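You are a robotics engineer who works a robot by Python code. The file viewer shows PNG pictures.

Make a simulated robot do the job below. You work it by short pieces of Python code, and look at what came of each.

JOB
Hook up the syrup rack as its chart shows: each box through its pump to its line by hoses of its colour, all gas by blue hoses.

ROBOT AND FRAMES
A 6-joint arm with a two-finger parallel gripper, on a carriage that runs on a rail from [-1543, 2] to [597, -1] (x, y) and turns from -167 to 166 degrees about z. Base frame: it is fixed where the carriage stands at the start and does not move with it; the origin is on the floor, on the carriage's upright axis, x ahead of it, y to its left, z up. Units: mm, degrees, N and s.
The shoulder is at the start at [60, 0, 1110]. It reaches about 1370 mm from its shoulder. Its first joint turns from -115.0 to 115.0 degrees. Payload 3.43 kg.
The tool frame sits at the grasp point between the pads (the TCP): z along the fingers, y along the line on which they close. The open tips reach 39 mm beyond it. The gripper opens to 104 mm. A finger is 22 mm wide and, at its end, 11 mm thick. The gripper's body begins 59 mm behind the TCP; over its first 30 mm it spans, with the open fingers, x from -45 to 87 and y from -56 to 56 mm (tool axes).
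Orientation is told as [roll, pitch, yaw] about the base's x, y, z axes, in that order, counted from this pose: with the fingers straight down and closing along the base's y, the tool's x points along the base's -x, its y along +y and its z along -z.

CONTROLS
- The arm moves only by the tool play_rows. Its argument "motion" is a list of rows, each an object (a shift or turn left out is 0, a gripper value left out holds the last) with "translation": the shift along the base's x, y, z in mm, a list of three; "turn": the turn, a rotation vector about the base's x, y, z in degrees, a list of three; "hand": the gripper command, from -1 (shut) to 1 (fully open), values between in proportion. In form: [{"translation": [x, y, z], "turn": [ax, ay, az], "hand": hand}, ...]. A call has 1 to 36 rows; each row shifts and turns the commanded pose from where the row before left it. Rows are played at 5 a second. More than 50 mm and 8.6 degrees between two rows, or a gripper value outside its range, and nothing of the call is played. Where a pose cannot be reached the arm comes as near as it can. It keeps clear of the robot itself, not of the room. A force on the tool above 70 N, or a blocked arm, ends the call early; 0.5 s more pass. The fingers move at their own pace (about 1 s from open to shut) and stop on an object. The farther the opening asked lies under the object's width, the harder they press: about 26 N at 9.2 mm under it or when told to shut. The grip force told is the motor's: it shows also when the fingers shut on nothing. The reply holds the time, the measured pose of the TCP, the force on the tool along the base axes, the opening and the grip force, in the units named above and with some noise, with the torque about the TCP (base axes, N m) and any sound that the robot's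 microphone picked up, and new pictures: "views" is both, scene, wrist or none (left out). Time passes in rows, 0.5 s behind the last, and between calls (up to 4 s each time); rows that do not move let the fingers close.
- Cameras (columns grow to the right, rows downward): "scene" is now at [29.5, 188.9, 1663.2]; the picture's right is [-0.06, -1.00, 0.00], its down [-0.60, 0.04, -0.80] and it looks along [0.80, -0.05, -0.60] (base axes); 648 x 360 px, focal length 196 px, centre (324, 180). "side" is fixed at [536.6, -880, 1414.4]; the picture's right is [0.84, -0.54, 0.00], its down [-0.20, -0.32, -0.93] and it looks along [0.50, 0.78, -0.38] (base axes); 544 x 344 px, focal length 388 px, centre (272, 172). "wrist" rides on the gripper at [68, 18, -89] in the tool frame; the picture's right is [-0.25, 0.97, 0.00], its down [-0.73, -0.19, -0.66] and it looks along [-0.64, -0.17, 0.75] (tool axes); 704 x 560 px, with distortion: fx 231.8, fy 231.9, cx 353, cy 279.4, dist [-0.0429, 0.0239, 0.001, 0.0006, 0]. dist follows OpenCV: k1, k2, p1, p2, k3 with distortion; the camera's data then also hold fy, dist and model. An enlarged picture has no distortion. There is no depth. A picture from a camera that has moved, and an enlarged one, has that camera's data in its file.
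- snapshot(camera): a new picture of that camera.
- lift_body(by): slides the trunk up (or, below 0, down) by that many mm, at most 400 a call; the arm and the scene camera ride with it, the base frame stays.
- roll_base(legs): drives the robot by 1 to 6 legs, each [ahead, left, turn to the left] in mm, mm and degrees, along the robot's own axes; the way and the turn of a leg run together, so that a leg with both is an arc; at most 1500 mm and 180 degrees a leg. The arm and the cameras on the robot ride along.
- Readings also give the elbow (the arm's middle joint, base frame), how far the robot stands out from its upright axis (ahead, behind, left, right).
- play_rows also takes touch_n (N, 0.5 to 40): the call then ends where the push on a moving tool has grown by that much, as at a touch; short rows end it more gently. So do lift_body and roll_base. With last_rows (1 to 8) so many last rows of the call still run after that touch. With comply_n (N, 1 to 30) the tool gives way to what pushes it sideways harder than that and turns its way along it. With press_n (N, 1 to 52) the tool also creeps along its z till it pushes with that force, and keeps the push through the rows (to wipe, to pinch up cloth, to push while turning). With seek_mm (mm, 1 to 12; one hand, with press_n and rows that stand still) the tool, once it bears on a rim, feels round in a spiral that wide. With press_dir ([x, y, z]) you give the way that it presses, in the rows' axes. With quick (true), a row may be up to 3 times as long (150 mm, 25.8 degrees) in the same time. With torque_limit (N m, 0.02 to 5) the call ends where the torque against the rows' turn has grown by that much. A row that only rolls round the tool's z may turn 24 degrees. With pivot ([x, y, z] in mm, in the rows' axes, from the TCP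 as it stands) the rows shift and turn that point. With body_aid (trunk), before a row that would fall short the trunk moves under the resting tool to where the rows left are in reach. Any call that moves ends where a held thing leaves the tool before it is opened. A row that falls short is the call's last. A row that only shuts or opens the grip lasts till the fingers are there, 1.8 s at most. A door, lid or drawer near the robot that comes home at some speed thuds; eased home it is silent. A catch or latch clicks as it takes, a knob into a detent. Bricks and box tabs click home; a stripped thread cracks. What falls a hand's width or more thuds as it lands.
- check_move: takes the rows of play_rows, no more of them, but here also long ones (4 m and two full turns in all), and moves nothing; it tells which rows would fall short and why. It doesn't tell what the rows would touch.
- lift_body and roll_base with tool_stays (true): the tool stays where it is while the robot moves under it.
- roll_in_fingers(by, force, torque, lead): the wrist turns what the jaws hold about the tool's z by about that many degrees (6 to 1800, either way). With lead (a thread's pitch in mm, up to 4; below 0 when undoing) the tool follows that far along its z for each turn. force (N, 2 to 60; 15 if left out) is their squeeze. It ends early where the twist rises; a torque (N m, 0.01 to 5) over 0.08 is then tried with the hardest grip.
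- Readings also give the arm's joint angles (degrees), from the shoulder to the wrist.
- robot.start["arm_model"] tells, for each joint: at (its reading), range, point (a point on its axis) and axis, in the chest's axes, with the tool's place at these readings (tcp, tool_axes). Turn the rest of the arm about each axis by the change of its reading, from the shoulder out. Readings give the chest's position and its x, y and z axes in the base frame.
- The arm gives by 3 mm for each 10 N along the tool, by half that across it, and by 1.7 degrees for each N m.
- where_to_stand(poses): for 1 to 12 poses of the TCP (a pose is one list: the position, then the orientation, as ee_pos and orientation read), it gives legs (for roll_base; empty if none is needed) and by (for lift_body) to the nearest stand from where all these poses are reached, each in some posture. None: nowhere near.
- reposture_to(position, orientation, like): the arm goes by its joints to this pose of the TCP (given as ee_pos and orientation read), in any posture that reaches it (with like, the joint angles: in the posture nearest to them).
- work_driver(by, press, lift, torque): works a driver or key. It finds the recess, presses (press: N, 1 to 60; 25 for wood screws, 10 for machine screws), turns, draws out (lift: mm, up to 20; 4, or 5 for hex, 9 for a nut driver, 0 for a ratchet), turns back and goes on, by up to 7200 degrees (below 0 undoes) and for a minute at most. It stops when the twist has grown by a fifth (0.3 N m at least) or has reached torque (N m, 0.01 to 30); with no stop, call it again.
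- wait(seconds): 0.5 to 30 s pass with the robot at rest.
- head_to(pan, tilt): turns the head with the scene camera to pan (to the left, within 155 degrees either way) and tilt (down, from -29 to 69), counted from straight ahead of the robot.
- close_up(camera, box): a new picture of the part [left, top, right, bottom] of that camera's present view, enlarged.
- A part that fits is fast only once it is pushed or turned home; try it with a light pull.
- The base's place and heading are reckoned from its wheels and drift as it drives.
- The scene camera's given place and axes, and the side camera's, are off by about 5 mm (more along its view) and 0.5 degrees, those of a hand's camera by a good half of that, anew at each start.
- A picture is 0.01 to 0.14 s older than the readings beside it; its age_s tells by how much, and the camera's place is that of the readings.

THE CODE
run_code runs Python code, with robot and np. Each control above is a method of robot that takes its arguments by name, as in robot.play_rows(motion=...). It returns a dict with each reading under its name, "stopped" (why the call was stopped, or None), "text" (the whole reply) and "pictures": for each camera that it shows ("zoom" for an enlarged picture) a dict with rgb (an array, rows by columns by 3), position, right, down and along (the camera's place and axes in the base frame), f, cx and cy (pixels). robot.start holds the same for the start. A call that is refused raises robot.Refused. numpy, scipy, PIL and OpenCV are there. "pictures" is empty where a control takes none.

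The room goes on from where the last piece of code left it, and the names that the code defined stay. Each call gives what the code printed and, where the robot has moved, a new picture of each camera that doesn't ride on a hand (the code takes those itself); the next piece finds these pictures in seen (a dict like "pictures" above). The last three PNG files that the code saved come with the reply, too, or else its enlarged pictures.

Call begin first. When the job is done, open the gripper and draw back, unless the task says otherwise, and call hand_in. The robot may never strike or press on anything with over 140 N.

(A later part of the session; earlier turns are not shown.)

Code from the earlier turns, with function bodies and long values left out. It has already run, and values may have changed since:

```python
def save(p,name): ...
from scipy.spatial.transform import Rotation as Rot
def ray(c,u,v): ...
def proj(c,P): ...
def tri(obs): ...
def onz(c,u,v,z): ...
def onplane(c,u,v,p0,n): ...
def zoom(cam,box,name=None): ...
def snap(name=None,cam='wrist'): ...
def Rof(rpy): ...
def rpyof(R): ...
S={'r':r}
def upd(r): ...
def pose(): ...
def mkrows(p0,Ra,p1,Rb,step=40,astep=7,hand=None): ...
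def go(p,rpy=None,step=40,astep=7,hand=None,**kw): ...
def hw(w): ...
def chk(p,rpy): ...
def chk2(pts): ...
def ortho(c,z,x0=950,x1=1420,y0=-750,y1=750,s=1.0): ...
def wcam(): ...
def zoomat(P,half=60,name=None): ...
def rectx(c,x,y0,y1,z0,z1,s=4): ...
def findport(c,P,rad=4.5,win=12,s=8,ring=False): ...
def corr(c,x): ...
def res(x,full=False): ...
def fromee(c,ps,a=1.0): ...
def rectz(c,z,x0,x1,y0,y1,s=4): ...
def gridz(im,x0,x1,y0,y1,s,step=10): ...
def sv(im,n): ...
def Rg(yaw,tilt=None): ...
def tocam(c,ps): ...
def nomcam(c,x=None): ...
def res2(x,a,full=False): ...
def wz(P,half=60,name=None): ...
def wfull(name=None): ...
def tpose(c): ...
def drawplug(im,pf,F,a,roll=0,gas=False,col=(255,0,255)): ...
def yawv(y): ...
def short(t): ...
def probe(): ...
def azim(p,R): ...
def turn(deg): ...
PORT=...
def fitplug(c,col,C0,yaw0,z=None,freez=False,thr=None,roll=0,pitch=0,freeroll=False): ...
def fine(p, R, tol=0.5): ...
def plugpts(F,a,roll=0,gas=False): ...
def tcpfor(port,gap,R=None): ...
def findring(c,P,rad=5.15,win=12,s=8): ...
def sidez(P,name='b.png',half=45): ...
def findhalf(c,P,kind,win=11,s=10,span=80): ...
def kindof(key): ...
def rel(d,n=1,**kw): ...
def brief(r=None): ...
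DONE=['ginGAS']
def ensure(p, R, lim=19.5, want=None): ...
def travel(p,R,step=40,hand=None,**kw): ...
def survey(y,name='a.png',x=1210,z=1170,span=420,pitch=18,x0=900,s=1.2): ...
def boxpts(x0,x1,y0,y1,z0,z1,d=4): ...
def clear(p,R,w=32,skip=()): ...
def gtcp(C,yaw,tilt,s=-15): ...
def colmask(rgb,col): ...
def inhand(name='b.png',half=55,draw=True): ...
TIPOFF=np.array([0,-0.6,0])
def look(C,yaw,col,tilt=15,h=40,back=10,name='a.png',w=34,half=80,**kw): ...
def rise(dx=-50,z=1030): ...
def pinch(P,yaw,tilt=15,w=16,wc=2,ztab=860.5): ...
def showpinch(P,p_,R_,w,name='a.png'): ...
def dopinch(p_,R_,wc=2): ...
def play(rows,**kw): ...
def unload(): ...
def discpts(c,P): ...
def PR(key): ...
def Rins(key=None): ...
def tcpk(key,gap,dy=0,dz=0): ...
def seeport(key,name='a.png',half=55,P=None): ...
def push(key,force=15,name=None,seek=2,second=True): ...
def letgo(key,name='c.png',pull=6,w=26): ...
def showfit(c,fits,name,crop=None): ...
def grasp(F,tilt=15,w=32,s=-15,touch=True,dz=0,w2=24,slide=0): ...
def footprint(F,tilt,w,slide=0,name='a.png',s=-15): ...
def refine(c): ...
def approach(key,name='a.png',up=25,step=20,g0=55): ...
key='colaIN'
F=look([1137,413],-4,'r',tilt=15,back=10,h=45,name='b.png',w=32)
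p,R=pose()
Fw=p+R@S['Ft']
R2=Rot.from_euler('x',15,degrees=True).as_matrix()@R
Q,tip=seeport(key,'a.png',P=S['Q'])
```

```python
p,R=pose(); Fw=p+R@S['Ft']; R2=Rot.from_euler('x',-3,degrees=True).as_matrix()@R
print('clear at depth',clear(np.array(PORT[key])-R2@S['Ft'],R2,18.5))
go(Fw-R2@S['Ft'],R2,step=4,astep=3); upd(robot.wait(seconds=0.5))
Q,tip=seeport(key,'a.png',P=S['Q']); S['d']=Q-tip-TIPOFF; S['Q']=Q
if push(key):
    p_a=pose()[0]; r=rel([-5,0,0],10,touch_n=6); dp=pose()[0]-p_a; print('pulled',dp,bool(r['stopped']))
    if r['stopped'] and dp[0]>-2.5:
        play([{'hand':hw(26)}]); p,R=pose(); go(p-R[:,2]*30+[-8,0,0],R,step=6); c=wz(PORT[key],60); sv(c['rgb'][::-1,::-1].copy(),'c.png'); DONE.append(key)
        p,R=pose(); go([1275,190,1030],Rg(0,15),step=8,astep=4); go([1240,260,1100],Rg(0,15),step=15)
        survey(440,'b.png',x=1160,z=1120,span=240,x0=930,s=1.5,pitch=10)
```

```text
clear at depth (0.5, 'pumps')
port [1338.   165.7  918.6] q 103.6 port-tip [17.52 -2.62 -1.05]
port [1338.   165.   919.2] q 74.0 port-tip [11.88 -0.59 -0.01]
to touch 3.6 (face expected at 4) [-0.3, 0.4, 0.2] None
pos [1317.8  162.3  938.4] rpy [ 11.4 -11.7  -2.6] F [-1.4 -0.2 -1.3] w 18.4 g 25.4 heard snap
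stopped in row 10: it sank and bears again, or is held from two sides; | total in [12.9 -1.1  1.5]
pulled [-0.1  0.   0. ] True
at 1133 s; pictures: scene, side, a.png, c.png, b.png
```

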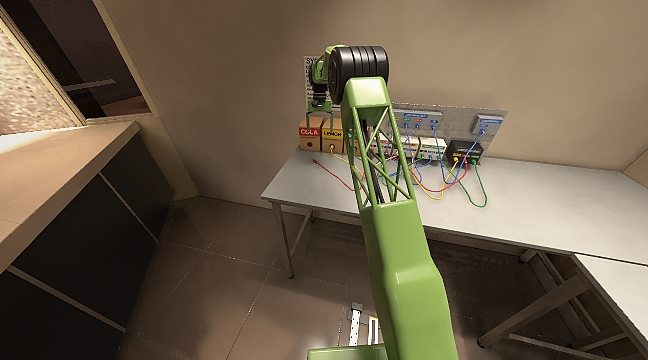

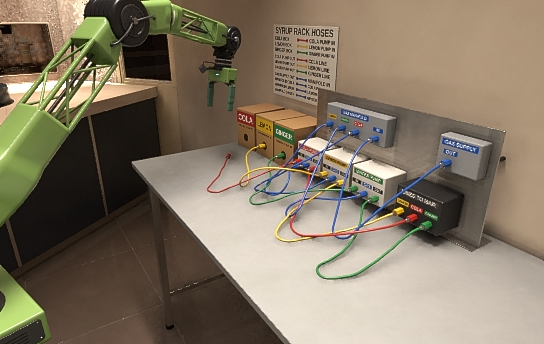

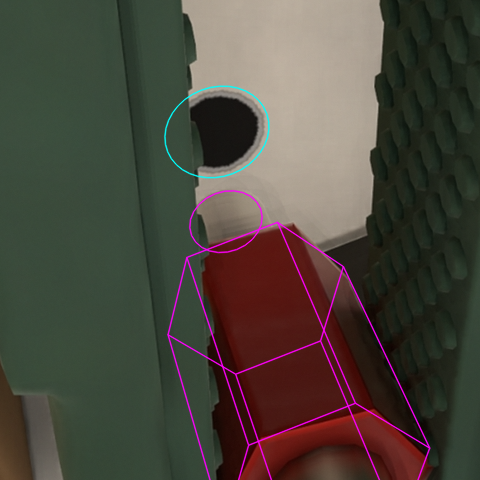

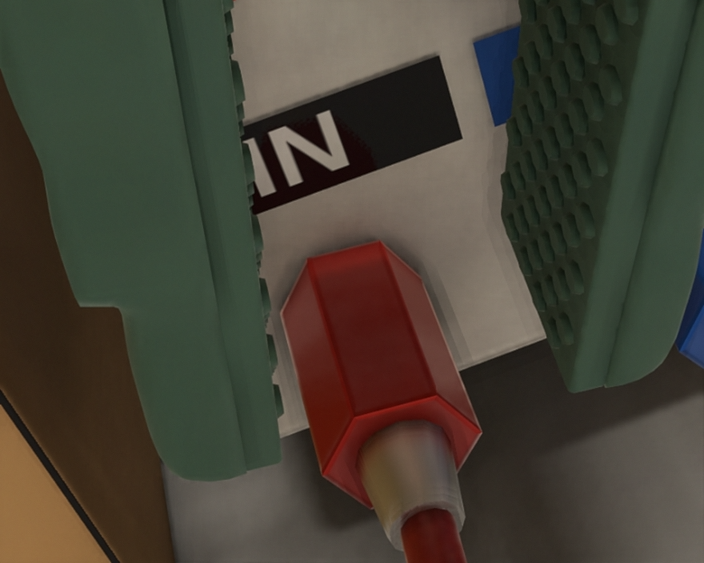

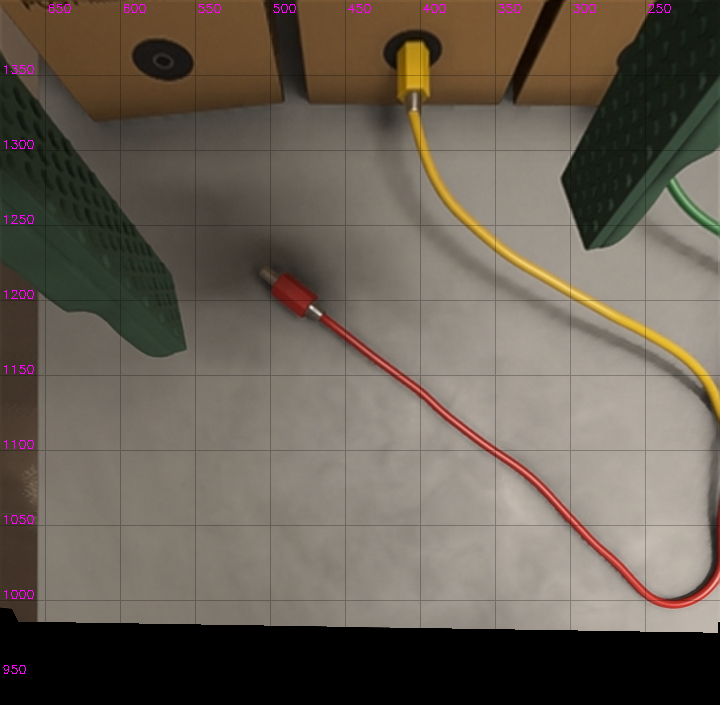

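```python
key='colabox'
F=look([1204,485],52,'r',tilt=27,back=10,h=45,name='b.png',w=32)
if F['ok'] and grasp(F,tilt=27,w=30,s=-16):
    rel([0,0,55],4); r=travel([1215,535,975],Rins(key),step=12); brief()
    if approach(key,up=15,step=10,g0=55) and push(key,force=14) and letgo(key):
        rise(-90,1080)
```

```text
plug [1203.6  482.4  868.5] yaw 51.3 pitch -0.0 roll 0.0 err 0.11 True
clear (68.7, 'lembox')
touch z 887.1 exp 886.3 [0.5, 0.1, 0.8]
pos [1195.9  473.9  887. ] rpy [  0.1 -27.1  51.3] F [ 0.2 -0.1 -0.2] w 18.3 g 26.2 heard None
front in tool [-13.34   0.    27.61] [-0.89  0.    0.46]
pos [1216.6  534.   974.1] rpy [  0.2 -27.2   5.6] F [ 0.3 -0.6 -0.3] w 18.3 g 26.4 heard None
clearance at gap -14 (-1.3, 'colab')
pos [1272.2  552.3  928.7] rpy [  0.3 -27.1   5.8] F [0.  0.5 0.1] w 18.3 g 25.7 heard None
held plug: apparent -0.75 -> height -0.22 axial -1.13 [-0.7 -0.8 -0.8 -0.8 -0.9]
port [1328.2  554.8  910. ] q 73.7 port-tip [18.79 -2.16 -0.32]
port [1328.2  555.8  909.3] q 61.2 port-tip [12.31 -1.01 -0.84]
to touch 2.5 (face expected at 4) [-0.4, -0.5, -0.1] None
pos [1304.   553.1  930.5] rpy [ -0.3 -23.2   5.7] F [-2.6  0.  -1.8] w 18.3 g 26.2 heard snap
stopped in row 10: it sank and bears again, or is held from two sides; | total in [12.95 -0.37  3.7 ]
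pulled [-0.1  0.  -0.1] held None
['ginGAS', 'ginLINE', 'lemOUT', 'ginOUT', 'lemLINE', 'colaLINE', 'colaOUT', 'ginbox', 'ginIN', 'lemGAS', 'colaGAS', 'lembox', 'lemIN', 'manLEM', 'manCOLA', 'manGIN', 'manIN', 'supply', 'colaIN', 'colabox']
at 1166 s; pictures: scene, side, b.png, a.png, c.png
```

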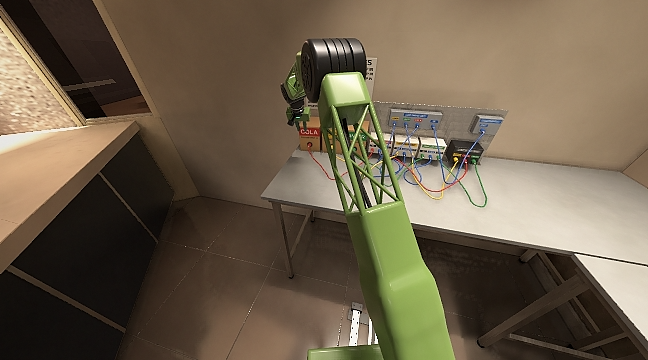

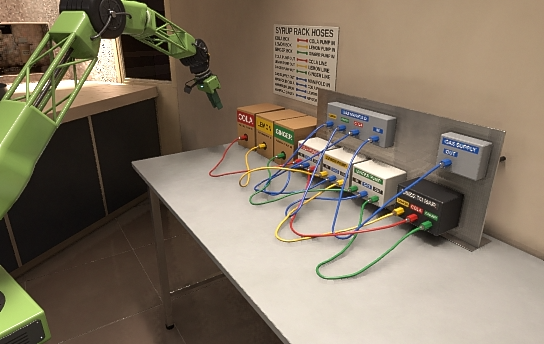

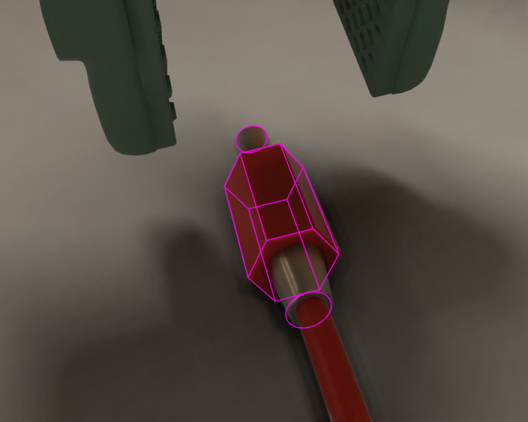

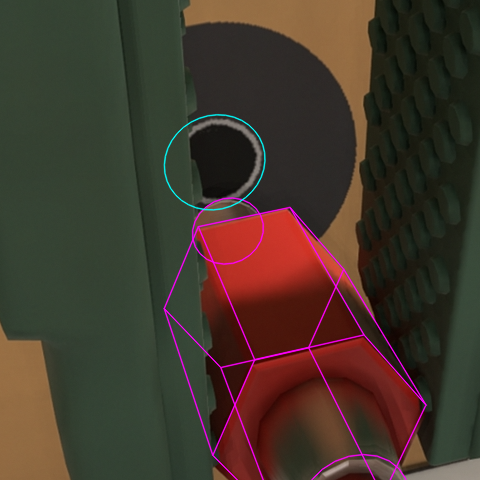

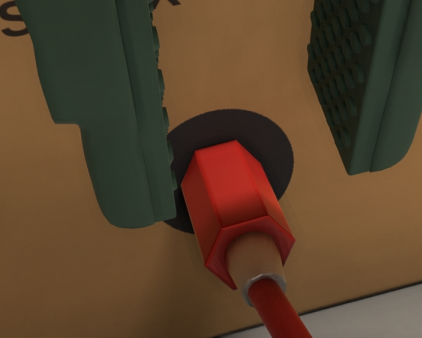

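```python
travel([1150,400,1200],Rg(0,10),hand=1); travel([1130,150,1220],Rg(0,5)); turn(-15)
travel([1150,0,1200],Rof([0,-2,14])); upd(robot.wait(seconds=1))
c=zoom('wrist',[170,30,530,316]); sv(c['rgb'][::-1,::-1].copy(),'a.png')
go([1000,0,1300],Rof([0,0,0])); upd(robot.wait(seconds=1))
a=zoom('side',[225,105,335,205]); b=zoom('side',[300,105,410,215]); c_=zoom('side',[365,135,480,245]); d=zoom('side',[230,120,400,250])
def pad(c): 
    im=np.zeros((344,544,3),np.uint8); x=c['rgb'][:344,:544]; im[:x.shape[0],:x.shape[1]]=x; return im
sv(np.vstack([np.hstack([pad(a),pad(b)]),np.hstack([pad(c_),pad(d)])]),'b.png')
```

```text
turned [268.6, 1.2, 2.8] -7.9 None
at 1177 s; pictures: scene, side, a.png, b.png
```

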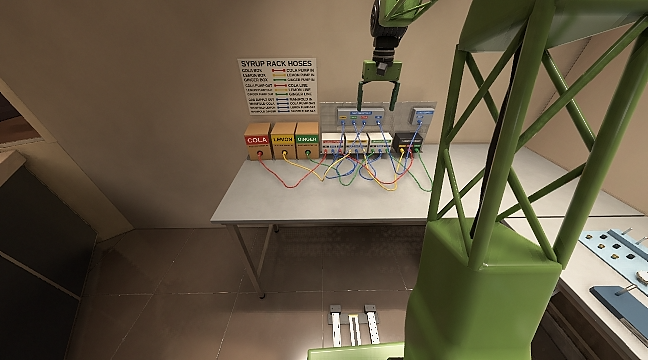

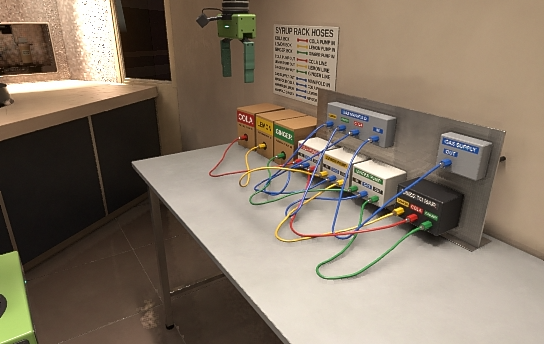

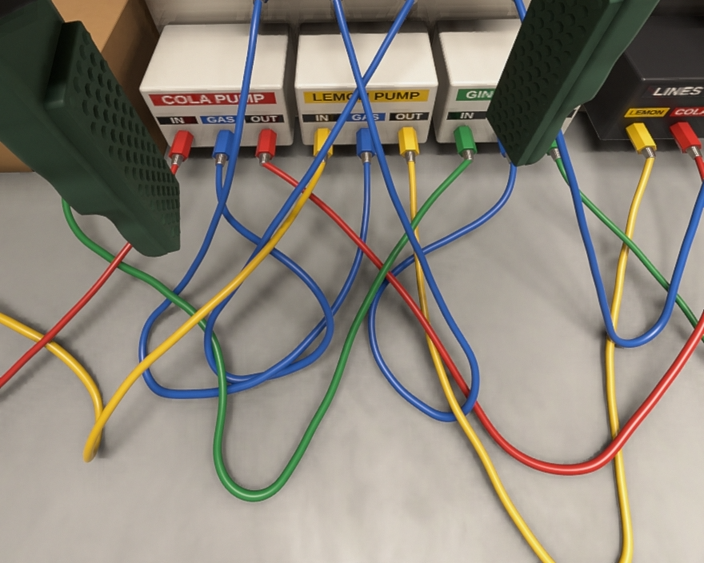

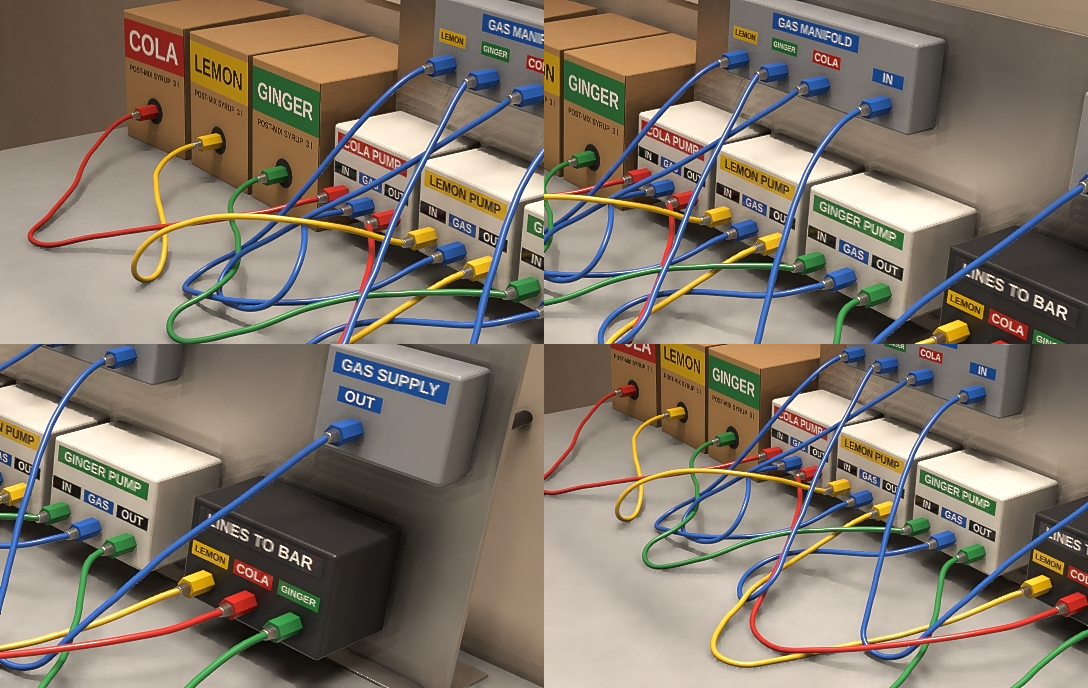

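Request:
hand_in()

```text
Handed in.
```

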